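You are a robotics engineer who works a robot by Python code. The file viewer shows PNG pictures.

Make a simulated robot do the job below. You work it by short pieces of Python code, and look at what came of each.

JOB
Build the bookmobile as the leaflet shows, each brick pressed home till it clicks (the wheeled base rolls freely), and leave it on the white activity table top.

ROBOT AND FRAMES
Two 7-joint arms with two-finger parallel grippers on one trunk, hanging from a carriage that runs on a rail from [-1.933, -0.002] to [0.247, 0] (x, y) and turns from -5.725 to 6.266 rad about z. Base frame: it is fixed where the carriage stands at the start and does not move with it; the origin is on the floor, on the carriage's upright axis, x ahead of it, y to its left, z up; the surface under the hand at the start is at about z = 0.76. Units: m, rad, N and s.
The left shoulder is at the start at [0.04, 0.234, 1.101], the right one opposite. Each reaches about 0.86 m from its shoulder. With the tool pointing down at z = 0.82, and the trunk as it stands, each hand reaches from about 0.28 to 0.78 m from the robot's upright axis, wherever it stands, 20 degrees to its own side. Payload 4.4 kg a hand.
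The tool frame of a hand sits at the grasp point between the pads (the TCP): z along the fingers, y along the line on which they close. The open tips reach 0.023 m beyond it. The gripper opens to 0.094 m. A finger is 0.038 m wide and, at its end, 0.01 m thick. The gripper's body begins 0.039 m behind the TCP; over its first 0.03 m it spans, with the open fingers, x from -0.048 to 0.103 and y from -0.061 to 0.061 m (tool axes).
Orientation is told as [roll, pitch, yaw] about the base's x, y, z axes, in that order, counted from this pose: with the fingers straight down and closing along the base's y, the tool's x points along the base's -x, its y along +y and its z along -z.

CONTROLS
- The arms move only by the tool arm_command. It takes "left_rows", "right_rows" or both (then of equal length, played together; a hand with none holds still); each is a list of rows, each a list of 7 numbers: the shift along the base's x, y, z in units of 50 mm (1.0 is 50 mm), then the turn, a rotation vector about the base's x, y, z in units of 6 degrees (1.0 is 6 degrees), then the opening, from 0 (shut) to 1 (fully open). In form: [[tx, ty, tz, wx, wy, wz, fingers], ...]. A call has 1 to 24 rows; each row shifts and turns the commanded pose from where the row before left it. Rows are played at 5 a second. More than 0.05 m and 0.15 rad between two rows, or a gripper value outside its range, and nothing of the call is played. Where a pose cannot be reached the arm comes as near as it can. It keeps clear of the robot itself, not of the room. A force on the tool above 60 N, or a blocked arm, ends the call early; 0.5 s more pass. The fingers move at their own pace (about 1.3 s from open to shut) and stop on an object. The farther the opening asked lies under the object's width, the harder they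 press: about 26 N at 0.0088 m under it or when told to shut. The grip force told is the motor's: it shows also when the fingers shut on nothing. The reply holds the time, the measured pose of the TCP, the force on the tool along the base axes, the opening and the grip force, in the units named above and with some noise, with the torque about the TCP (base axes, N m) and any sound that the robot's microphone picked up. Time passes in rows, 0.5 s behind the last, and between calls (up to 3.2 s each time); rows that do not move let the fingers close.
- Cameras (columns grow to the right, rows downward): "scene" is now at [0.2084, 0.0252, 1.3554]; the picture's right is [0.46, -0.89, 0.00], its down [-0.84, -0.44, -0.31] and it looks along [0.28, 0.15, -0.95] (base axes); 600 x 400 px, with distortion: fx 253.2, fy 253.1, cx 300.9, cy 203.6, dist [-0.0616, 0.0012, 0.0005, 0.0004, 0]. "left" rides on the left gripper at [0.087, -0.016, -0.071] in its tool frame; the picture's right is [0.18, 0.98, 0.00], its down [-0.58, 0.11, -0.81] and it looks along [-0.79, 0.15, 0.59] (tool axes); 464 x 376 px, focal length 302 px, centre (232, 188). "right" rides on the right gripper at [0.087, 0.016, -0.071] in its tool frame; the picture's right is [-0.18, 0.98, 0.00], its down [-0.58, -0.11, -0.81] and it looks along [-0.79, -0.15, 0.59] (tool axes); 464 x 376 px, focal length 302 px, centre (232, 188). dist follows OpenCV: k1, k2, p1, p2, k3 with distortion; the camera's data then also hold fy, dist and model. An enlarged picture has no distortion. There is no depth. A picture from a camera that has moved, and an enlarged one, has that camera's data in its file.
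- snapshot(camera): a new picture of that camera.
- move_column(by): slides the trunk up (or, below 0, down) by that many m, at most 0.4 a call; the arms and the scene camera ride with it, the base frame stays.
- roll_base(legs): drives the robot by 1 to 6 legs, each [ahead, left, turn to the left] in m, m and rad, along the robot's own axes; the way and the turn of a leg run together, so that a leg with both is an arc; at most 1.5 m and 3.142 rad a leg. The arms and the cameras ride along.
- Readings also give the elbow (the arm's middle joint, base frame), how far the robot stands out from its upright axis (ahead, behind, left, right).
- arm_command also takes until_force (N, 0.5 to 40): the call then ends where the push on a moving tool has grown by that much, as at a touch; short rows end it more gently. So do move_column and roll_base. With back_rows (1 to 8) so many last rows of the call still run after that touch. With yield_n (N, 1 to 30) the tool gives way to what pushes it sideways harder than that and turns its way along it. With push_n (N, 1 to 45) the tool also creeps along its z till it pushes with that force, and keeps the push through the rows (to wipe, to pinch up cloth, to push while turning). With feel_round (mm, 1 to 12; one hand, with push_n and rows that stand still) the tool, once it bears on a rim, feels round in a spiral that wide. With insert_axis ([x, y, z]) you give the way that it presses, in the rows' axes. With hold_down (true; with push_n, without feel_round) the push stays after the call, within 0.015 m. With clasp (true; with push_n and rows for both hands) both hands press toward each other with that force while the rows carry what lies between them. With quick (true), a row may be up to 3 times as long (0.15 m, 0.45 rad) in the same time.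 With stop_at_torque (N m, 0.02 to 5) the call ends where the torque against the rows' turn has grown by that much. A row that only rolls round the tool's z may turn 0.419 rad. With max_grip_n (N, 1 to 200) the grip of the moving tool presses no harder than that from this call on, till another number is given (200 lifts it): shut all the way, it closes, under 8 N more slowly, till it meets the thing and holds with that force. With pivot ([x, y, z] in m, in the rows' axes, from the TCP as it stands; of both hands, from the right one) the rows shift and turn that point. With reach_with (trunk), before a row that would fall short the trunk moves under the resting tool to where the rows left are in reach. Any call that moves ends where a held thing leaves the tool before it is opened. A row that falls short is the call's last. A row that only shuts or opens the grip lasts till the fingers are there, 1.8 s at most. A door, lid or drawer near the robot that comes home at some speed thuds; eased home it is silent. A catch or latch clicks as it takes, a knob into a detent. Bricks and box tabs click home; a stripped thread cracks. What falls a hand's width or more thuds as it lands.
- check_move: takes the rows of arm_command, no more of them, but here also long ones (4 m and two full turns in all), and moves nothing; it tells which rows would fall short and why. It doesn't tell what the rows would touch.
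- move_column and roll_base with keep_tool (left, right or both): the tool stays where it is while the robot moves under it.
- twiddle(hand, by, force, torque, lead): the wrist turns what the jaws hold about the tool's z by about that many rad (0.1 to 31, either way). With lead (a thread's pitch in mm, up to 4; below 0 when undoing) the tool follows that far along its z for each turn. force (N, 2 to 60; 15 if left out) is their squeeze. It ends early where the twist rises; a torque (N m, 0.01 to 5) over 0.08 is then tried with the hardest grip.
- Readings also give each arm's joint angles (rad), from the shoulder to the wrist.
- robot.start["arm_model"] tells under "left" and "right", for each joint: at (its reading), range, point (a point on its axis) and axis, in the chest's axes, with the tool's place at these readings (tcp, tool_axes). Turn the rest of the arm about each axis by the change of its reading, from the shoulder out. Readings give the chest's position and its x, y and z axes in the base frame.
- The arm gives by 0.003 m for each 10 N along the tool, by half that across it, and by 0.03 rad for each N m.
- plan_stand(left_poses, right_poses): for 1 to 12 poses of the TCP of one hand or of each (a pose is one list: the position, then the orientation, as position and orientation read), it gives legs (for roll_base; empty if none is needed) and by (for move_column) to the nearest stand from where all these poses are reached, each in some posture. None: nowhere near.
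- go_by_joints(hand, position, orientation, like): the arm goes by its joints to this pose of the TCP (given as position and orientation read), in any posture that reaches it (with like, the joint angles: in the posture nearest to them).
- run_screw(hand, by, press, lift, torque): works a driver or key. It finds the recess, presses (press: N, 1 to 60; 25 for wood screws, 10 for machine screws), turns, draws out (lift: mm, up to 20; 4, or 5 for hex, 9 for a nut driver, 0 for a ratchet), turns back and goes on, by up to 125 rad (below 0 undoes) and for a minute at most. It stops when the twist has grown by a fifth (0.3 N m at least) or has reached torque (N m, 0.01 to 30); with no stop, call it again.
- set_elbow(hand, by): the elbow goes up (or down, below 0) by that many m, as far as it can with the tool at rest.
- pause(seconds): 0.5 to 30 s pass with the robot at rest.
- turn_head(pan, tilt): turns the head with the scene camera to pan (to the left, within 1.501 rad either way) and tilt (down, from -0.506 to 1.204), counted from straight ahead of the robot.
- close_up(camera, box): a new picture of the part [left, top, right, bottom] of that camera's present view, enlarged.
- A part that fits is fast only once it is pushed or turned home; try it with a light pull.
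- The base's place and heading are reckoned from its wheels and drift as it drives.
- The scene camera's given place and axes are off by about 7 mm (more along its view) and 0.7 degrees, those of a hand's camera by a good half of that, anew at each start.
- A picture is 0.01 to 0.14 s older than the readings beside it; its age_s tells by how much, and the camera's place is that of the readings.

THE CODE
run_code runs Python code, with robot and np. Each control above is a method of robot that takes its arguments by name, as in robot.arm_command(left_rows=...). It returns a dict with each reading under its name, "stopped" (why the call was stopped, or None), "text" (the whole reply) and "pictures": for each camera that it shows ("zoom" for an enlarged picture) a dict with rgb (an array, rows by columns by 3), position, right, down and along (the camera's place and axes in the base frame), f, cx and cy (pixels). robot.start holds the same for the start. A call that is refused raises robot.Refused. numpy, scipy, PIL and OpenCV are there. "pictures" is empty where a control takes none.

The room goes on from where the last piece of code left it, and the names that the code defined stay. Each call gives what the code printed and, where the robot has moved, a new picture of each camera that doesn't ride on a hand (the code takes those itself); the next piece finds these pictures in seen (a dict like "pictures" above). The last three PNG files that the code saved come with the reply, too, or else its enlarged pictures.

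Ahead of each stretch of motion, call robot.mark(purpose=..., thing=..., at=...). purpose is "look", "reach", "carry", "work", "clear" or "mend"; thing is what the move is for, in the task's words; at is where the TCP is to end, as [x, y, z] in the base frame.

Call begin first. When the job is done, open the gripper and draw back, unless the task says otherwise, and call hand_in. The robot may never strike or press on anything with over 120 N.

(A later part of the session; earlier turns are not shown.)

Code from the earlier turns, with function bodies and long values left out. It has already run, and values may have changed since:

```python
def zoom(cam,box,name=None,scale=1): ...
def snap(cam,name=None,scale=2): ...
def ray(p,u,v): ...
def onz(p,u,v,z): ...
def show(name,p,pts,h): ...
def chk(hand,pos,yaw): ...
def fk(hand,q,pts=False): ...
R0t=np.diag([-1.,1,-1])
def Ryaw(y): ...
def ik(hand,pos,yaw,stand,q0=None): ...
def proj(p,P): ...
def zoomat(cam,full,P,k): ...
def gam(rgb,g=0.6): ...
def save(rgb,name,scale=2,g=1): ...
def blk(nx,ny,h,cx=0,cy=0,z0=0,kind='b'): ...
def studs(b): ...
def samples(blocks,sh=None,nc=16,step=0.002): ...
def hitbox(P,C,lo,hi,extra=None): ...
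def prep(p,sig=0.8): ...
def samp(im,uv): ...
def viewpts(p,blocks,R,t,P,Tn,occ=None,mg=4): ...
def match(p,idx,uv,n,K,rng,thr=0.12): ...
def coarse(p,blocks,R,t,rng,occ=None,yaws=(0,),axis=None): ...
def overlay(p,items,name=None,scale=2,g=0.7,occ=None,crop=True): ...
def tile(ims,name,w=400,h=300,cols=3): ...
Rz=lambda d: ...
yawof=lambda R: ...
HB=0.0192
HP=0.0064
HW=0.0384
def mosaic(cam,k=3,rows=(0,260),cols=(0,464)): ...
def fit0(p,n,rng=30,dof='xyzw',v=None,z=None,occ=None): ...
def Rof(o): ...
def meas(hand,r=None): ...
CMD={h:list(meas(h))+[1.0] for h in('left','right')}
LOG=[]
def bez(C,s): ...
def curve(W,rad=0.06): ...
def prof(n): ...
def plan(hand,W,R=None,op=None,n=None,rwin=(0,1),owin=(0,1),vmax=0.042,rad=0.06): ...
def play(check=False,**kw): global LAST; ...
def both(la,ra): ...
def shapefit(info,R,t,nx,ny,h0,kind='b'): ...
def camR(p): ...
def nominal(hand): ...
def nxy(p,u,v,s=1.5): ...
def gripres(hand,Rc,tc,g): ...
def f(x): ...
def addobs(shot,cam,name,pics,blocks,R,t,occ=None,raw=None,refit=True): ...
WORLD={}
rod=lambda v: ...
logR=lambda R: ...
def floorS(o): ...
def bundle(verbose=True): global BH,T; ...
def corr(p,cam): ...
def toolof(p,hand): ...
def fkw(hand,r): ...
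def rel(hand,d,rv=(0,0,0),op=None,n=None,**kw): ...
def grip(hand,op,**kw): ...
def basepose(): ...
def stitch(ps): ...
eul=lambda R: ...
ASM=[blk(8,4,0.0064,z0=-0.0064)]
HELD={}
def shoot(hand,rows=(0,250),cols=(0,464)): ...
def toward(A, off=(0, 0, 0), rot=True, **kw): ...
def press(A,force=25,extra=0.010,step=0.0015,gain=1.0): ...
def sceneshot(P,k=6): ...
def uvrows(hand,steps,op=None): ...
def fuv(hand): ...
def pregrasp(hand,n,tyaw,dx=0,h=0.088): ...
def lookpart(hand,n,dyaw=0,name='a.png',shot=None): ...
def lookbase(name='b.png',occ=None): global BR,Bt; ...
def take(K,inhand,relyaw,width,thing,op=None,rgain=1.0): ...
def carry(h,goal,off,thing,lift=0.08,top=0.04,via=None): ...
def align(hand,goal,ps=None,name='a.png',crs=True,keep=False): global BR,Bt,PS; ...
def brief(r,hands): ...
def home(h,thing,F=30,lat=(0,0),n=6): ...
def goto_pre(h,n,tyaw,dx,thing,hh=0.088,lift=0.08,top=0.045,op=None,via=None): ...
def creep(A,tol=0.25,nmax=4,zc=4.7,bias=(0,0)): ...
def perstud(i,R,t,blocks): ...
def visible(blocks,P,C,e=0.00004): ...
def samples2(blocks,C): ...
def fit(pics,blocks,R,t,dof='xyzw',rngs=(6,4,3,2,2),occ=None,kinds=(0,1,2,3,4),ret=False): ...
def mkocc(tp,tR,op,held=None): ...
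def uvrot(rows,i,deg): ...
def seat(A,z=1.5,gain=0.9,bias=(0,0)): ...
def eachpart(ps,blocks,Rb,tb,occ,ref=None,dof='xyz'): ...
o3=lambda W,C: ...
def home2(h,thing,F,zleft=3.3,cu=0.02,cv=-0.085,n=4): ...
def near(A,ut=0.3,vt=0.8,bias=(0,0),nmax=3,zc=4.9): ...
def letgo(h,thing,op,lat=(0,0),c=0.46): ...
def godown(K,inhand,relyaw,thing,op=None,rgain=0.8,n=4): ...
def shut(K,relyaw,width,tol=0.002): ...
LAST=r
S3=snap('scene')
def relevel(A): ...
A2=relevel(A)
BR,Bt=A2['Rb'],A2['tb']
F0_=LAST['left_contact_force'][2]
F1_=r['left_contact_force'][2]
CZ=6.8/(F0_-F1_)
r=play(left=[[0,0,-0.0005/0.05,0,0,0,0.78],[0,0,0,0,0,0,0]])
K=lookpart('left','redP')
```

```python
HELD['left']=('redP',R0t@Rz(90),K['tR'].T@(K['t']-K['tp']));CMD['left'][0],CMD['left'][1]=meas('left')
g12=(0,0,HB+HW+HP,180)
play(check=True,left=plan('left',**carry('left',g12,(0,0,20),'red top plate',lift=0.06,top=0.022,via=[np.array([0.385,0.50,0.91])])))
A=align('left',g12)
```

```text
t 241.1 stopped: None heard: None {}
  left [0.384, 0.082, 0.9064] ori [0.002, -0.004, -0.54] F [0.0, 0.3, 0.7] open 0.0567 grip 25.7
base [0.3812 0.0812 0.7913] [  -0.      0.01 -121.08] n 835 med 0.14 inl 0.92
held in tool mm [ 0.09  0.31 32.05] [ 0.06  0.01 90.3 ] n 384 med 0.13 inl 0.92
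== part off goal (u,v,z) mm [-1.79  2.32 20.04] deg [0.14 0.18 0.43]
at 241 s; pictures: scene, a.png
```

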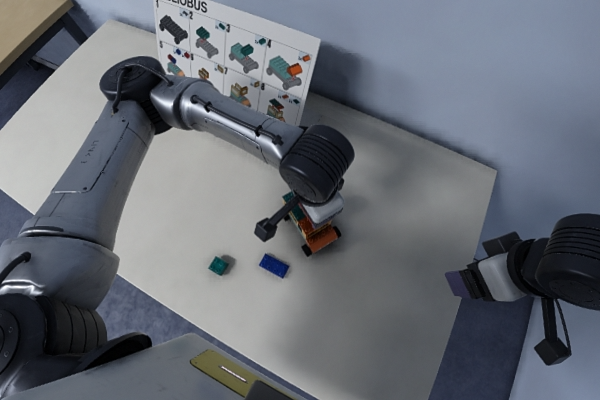

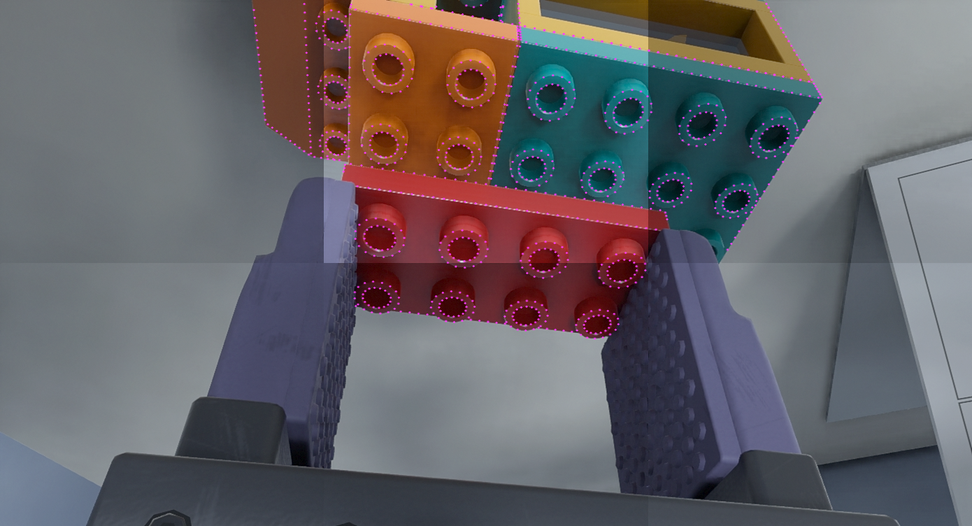

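```python
play(left=toward(A,(0,0.0001,0.0085),n=3,rot=(0,0,0.7)));fuv('left')
A=align('left',g12,crs=False)
A,ok=near(A,bias=(0,0.1),vt=0.6);print(ok)
if ok: seat(A,z=2.0,bias=(0,0.1));A=align('left',g12,crs=False)
```

```text
t 242.1 stopped: None heard: None {}
  left [0.3798, 0.0807, 0.8945] ori [0.003, -0.002, -0.542] F [0.0, 0.2, 0.3] open 0.0567 grip 25.5
F uvz [-0.1713 -0.1033  0.3   ] M [-0.0052  0.0086  0.    ]
base [0.3797 0.0817 0.7891] [   0.06   -0.03 -121.14] n 780 med 0.12 inl 0.92
held in tool mm [ 0.04  0.31 32.05] [-0.1   0.03 90.3 ] n 384 med 0.12 inl 0.91
== part off goal (u,v,z) mm [ 1.13 -1.23  8.99] deg [0.28 0.08 0.37]
t 242.6 stopped: None heard: None {}
  left [0.3805, 0.0816, 0.8926] ori [0.001, -0.001, -0.541] F [0.1, -0.2, 0.1] open 0.0567 grip 26.0
base [0.3817 0.0816 0.789 ] [  -0.01   -0.1  -121.15] n 776 med 0.12 inl 0.93
== part off goal (u,v,z) mm [-0.05 -0.33  6.67] deg [0.31 0.14 0.44]
t 243.1 stopped: None heard: None {}
  left [0.3812, 0.0825, 0.8908] ori [0.001, -0.002, -0.539] F [-0.6, 0.5, 0.2] open 0.0567 grip 26.1
base [0.3809 0.0819 0.7899] [  -0.08    0.02 -121.12] n 823 med 0.12 inl 0.92
== part off goal (u,v,z) mm [-0.58 -0.16  5.29] deg [0.32 0.14 0.44]
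t 243.4 stopped: None heard: None {}
  left [0.3813, 0.0825, 0.8908] ori [0.001, -0.002, -0.539] F [-0.5, 0.1, -0.8] open 0.0567 grip 26.0
base [0.381  0.0819 0.7908] [  -0.04    0.03 -121.1 ] n 845 med 0.12 inl 0.94
== part off goal (u,v,z) mm [-0.52 -0.14  4.45] deg [0.29 0.14 0.42]
False
at 243 s; pictures: scene, a.png
```

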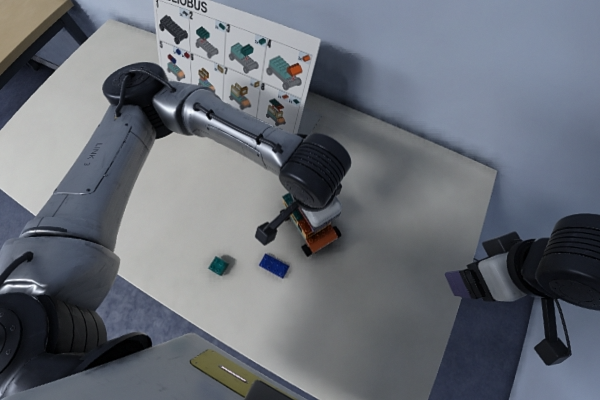

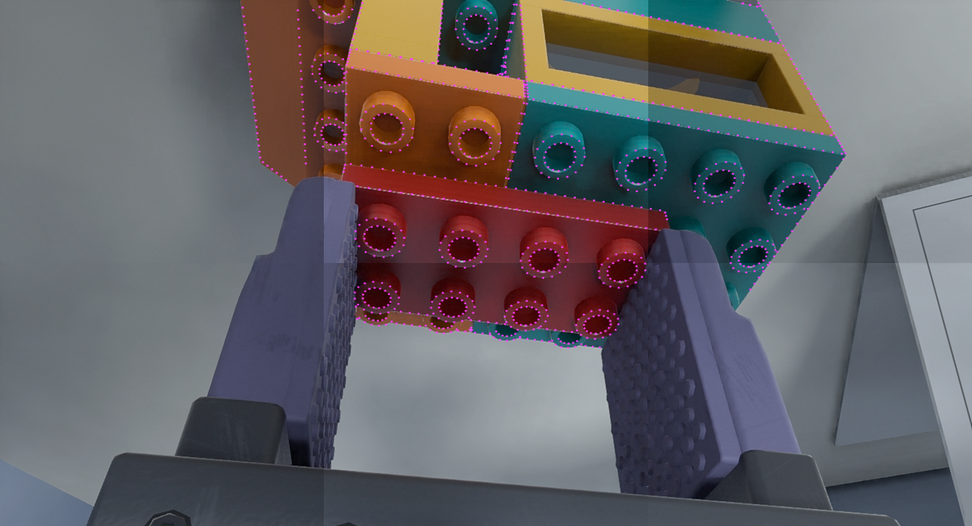

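```python
play(left=uvrot(uvrows('left',[(0.4,0.15,0.35)]),0,(0,0,-0.3)));fuv('left')
A=align('left',g12,crs=False,keep=True)
if abs(A['e'][0])<0.00033 and abs(A['e'][1])<0.0008:
    seat(A,z=2.0,bias=(0,0.1));A=align('left',g12,crs=False)
```

```text
t 244.0 stopped: None heard: None {}
  left [0.3807, 0.0819, 0.8931] ori [0.002, -0.001, -0.551] F [0.8, -0.6, 1.3] open 0.0567 grip 26.0
F uvz [0.1006 0.9949 1.3   ] M [-0.0086 -0.0052  0.03  ]
base [0.3797 0.0805 0.7907] [  -0.     -0.06 -121.46] n 831 med 0.12 inl 0.93
== part off goal (u,v,z) mm [0.71 0.27 4.44] deg [0.31 0.14 0.21]
at 244 s; pictures: scene, a.png
```

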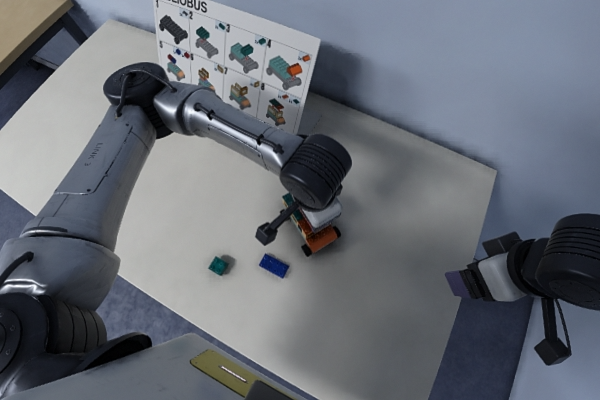

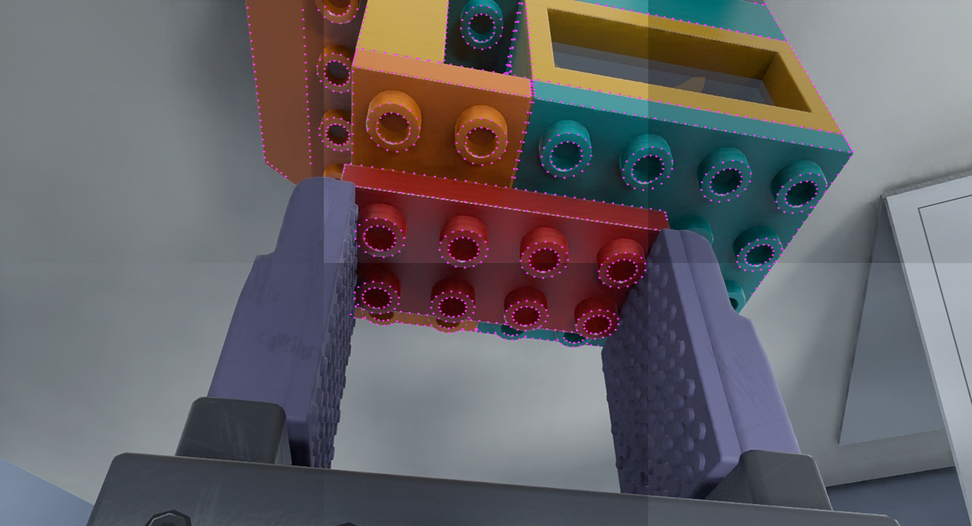

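```python
play(left=uvrows('left',[(-0.1,0,1.0),(-0.45,-0.1,0)]));fuv('left')
A=align('left',g12,crs=False,keep=True)
if abs(A['e'][0])<0.0004 and abs(A['e'][1])<0.0009:
    seat(A,z=2.0,bias=(0,0.1));A=align('left',g12,crs=False)
```

```text
t 244.8 stopped: None heard: None {}
  left [0.3797, 0.0828, 0.8911] ori [0.002, -0.003, -0.551] F [-0.7, 1.1, 0.3] open 0.0567 grip 26.0
F uvz [-0.5729 -1.1712  0.3   ] M [ 0.0308  0.0071 -0.01  ]
base [0.3793 0.0816 0.789 ] [  -0.09   -0.11 -121.14] n 783 med 0.12 inl 0.92
== part off goal (u,v,z) mm [0.48 0.58 5.53] deg [ 0.31  0.12 -0.07]
at 245 s; pictures: scene, a.png
```

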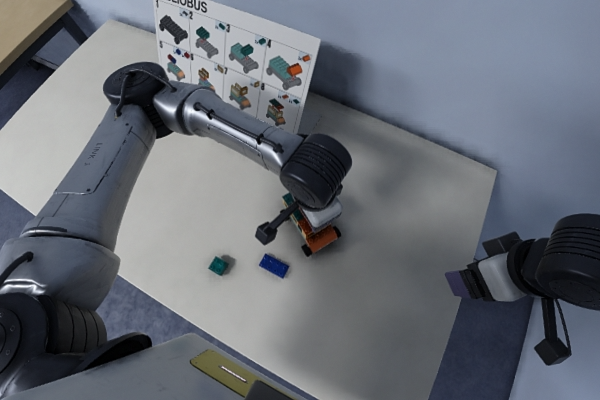

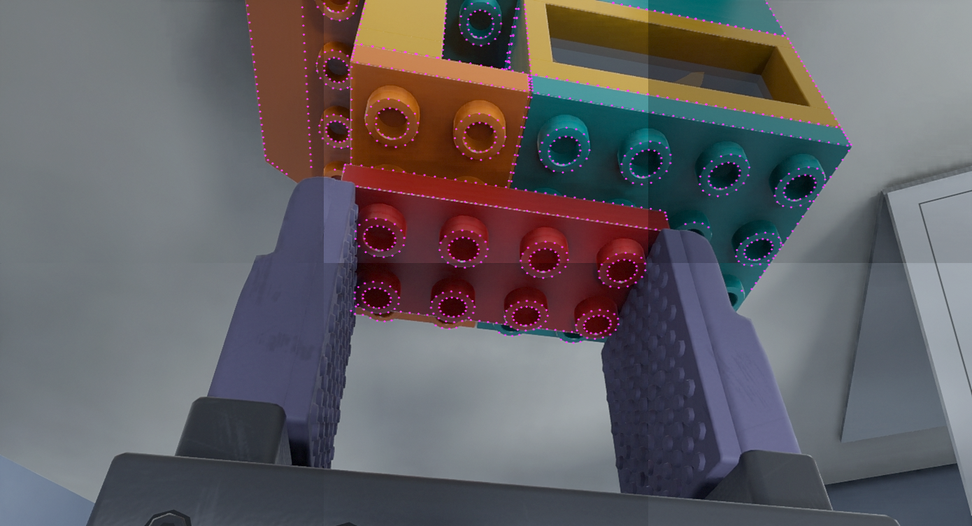

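```python
seat(A,z=2.2,gain=0.85,bias=(0,0.0));A=align('left',g12,crs=False)
```

```text
t 245.7 stopped: None heard: None {}
  left [0.3802, 0.0797, 0.8897] ori [0.002, 0.001, -0.551] F [-0.9, 1.2, 1.9] open 0.0567 grip 25.3
F uvz [-0.5618 -1.3908  1.9   ] M [-0.0687  0.0169 -0.03  ]
base [0.3805 0.0806 0.7888] [  -0.06   -0.12 -121.38] n 858 med 0.12 inl 0.92
held in tool mm [-0.02  0.31 32.07] [-0.26  0.06 90.28] n 385 med 0.12 inl 0.92
== part off goal (u,v,z) mm [-0.02  0.21  3.51] deg [0.45 0.08 0.16]
at 246 s; pictures: scene, a.png
```

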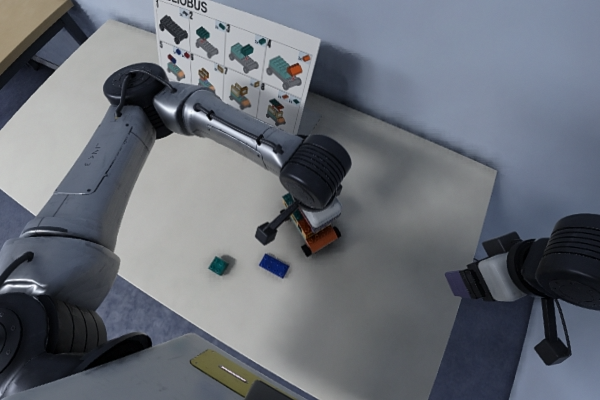

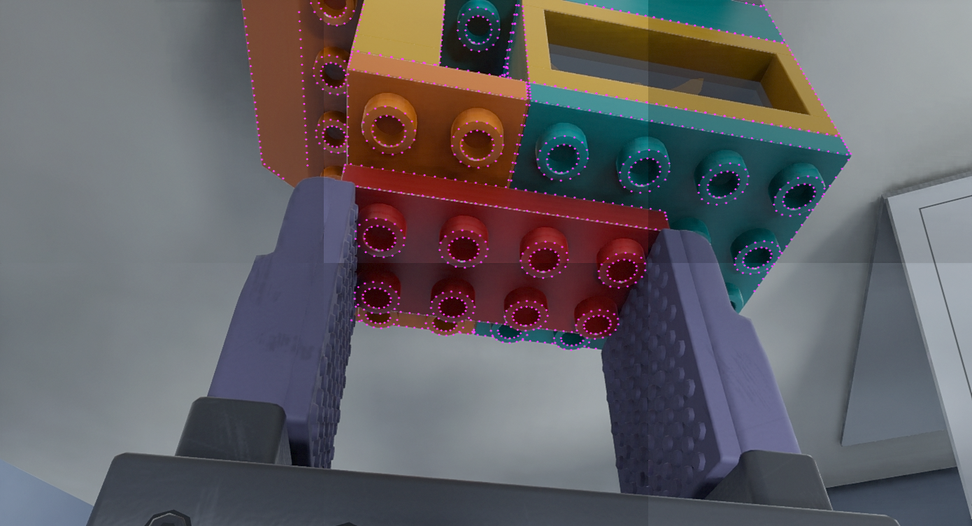

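```python
r=home('left','red top plate',22,(0,-1.0),n=7)
A=align('left',g12);print(LAST['left_contact_force'])
```

```text
t 247.2 stopped: None heard: click {}
  left [0.381, 0.08, 0.8866] ori [0.002, -0.006, -0.549] F [-1.96, 1.35, 18.21] open 0.0568 grip 25.8
F uvz [-0.1321 -2.3763 18.21  ] M [-0.0531 -0.009   0.01  ]
base [0.3792 0.0815 0.7902] [   0.08   -0.08 -121.49] n 957 med 0.12 inl 0.93
held in tool mm [ 0.29  0.3  31.54] [ 0.9   0.03 90.24] n 376 med 0.12 inl 0.93
== part off goal (u,v,z) mm [0.02 0.12 0.09] deg [-0.58  0.16  0.09]
[-2.0, 1.6, 21.5]
at 247 s; pictures: scene, a.png
```

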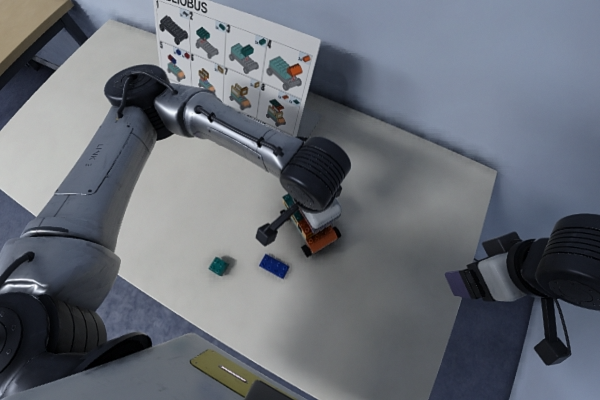

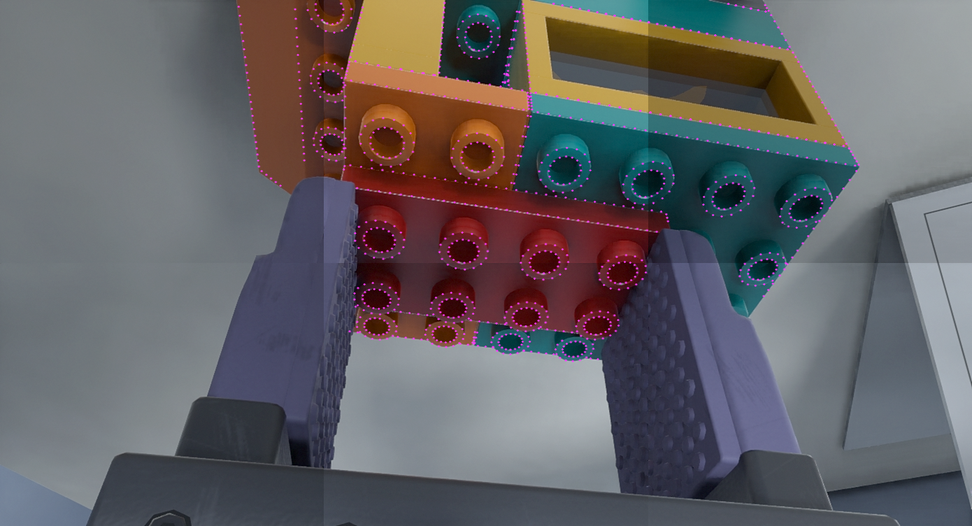

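```python
zb0=corr(zoomat('scene',S3,Bt+BR@[0.04,-0.01,0],6),'scene');z0=LAST['left_position'][2]
robot.mark(purpose='work',thing='red top plate (light pull)',at=[0.381,0.08,0.889])
r=play(left=uvrows('left',[(0,0.1,4.2),(0,0.1,4.2),(0,0,3.8),(0,0,0),(0,0,0),(0,0,0)]));fuv('left');print(r['left_position'][2]-z0)
A=align('left',g12)
zb1=corr(zoomat('scene',S3,Bt+BR@[0.04,-0.01,0],6),'scene')
tile([gam(zb0['rgb'],.6),gam(zb1['rgb'],.6)],'b.png',600,400,2)
```

```text
t 248.5 stopped: None heard: None {}
  left [0.3812, 0.0821, 0.8907] ori [0.002, -0.003, -0.551] F [-0.35, 0.14, -1.7] open 0.0568 grip 26.1
F uvz [ 0.0634 -0.3716 -1.7   ] M [ 0.019  -0.0118 -0.01  ]
0.0040999999999999925
base [0.38   0.0812 0.7942] [  -0.16   -0.16 -121.35] n 953 med 0.12 inl 0.93
held in tool mm [ 0.25  0.31 31.55] [ 0.83 -0.02 90.26] n 377 med 0.12 inl 0.93
== part off goal (u,v,z) mm [0.01 0.14 0.07] deg [-0.53  0.2   0.12]
at 249 s; pictures: scene, a.png, b.png
```

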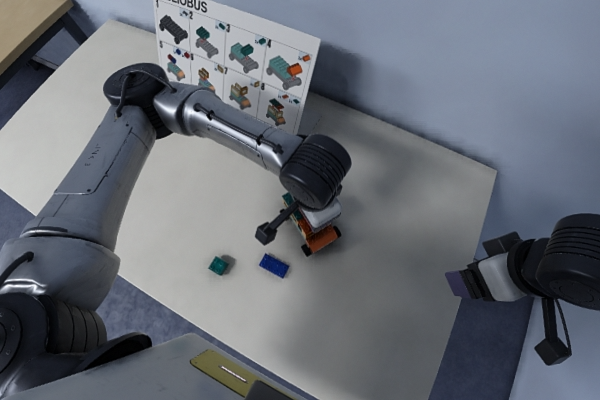

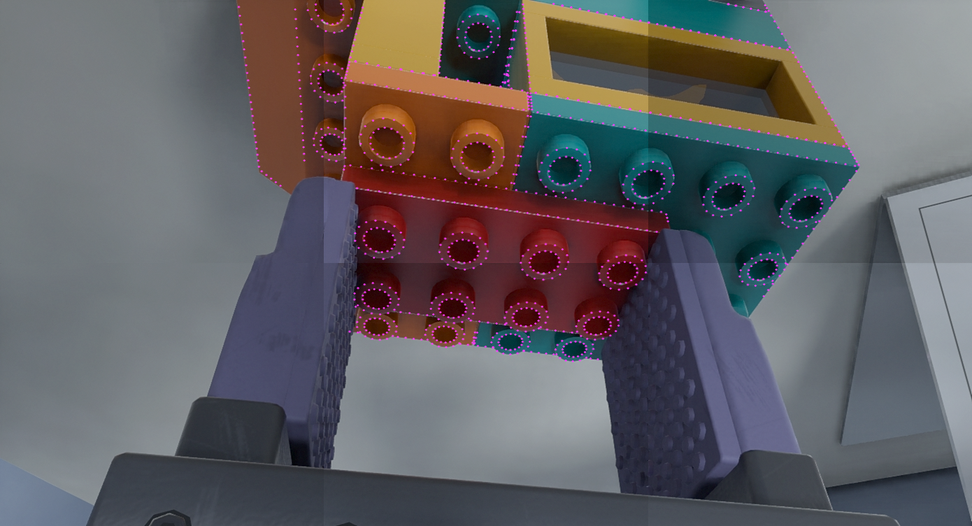

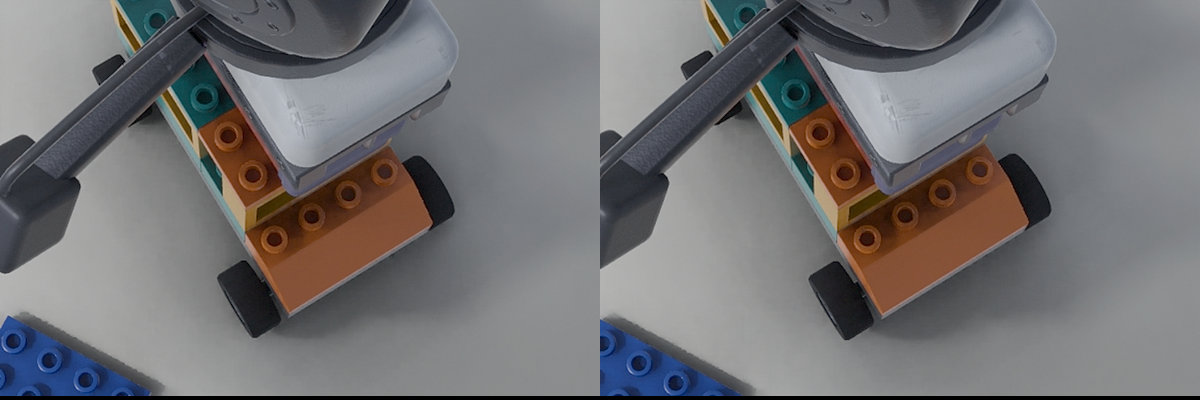

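```python
ASM.append(blk(4,2,HP,0,0,HB+HW+HP))
robot.mark(purpose='carry',thing='bookmobile',at=[0.381,0.082,0.8866])
r=play(left=uvrows('left',[(0,0,-2.2),(0,0,-1.8),(0,0,-1.2),(0,0,0),(0,0,0)]));fuv('left')
assert r['left_mean force'][2]>-1.1 or r['left_position'][2]<0.8875
robot.mark(purpose='clear',thing='bookmobile',at=[0.35,0.40,0.98])
grip('left',0.85);CMD['left'][0],CMD['left'][1]=meas('left');p=CMD['left'][0]
play(check=True,left=plan('left',[p+[0,0,0.07],(0.35,0.40,0.98)],op=1.0,owin=(0.15,0.6)))
lookbase('b.png')
S4=snap('scene');zs=corr(zoomat('scene',S4,Bt+[0,0,0.04],4.6),'scene');save(zs['rgb'],'a.png',2,0.6)
for n in('teal22','blue24'):
    w=WORLD[n];q=corr(zoomat('scene',S4,[w[0]-0.012,w[1],0.77],6),'scene');print(w);fit0(q,n,20,dof='xyw',v=tuple(w))
print([l.get('heard') for l in LOG if l.get('heard')],LAST['left_opening'],LAST['right_opening'])
```

```text
t 249.6 stopped: None heard: None {}
  left [0.3791, 0.0817, 0.8848] ori [0.002, -0.005, -0.551] F [-0.83, 0.75, 2.43] open 0.0568 grip 25.6
F uvz [-0.2087 -1.099   2.43  ] M [ 0.0241 -0.0204  0.01  ]
t 250.6 stopped: None heard: None {}
  left [0.3791, 0.0816, 0.8844] ori [-0.002, -0.005, -0.551] F [-0.62, 0.1, 2.47] open 0.0797 grip 0.0
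t 253.6 stopped: None heard: None {}
  left [0.3517, 0.3982, 0.979] ori [0.004, -0.004, -0.551] F [-0.5, 0.3, 0.1] open 0.0929 grip 0.2
base by scene [0.3769 0.0745 0.79  ] [   0.      0.   -121.23] {'n': 2292, 'med': 0.08974450512070056, 'inl': 0.9825479930191972}
[  0.1973   0.222  -91.4197]
teal22 [0.1983 0.2215] [0.1983 0.2215 0.7573] -91.28 {'n': 208, 'med': 0.06832982134329729, 'inl': 0.9951923076923077}
[  0.2572   0.111  -89.875 ]
blue24 [0.2582 0.1105] [0.2582 0.1105 0.7573] -89.8 {'n': 371, 'med': 0.06482773149962752, 'inl': 0.9703504043126685}
['click', 'click', 'click', 'click', 'click', 'click', 'click', 'click', 'click', 'click', 'click', 'click'] 0.0929 0.0811
at 254 s; pictures: scene, b.png, a.png
```

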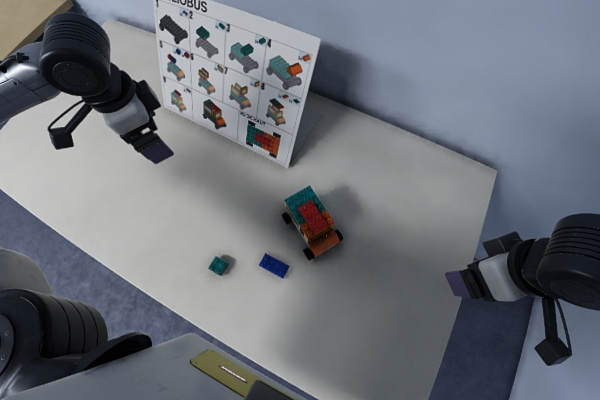

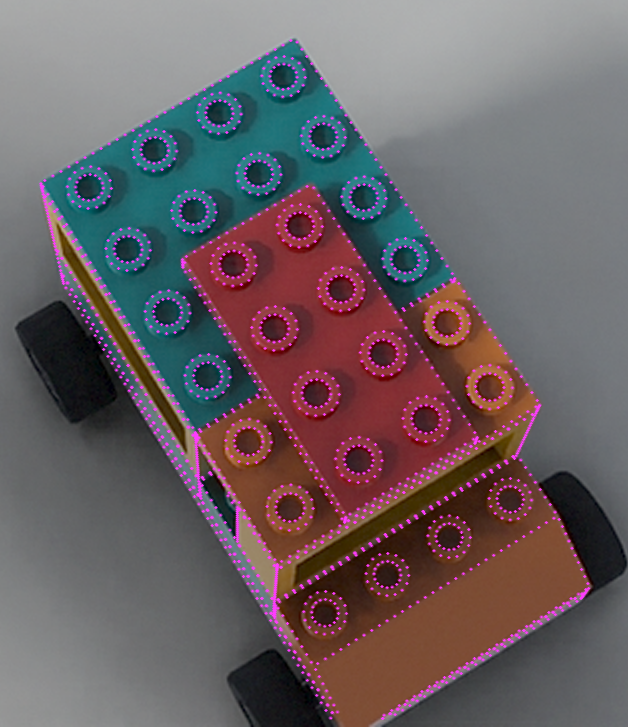

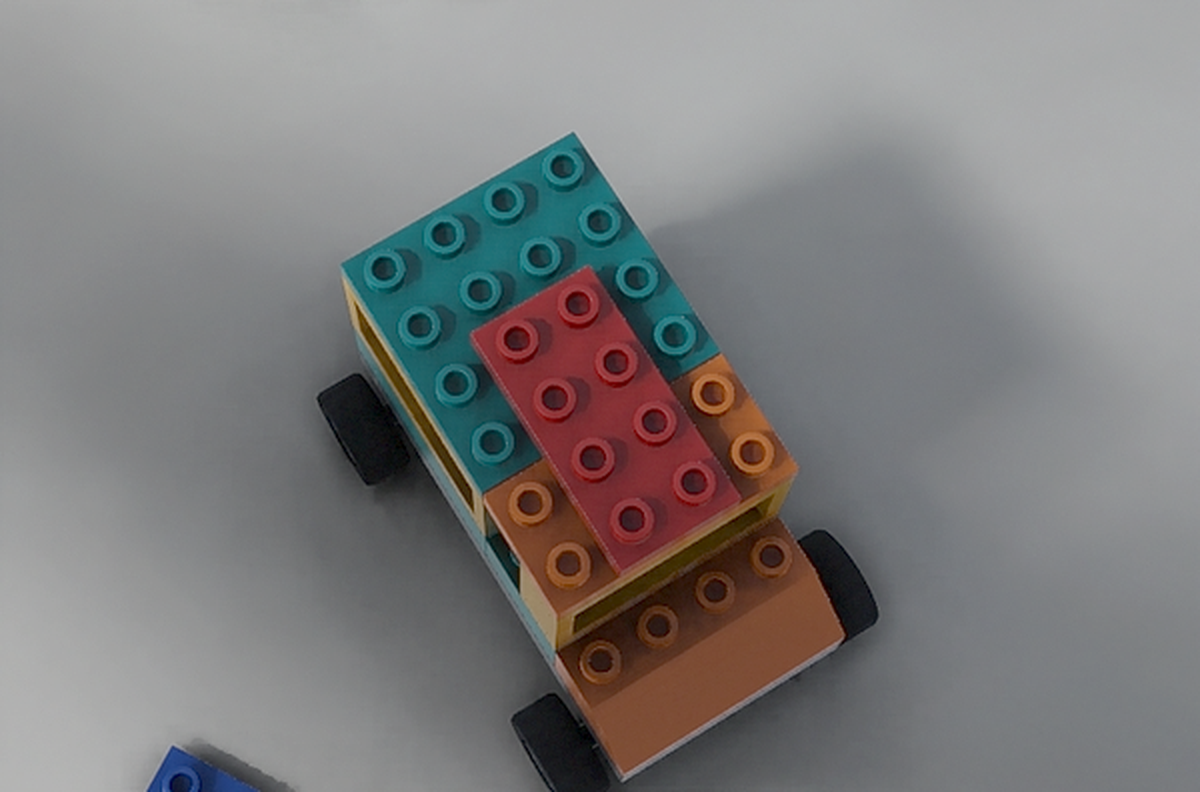

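Request:
hand_in()

```text
Handed in.
```

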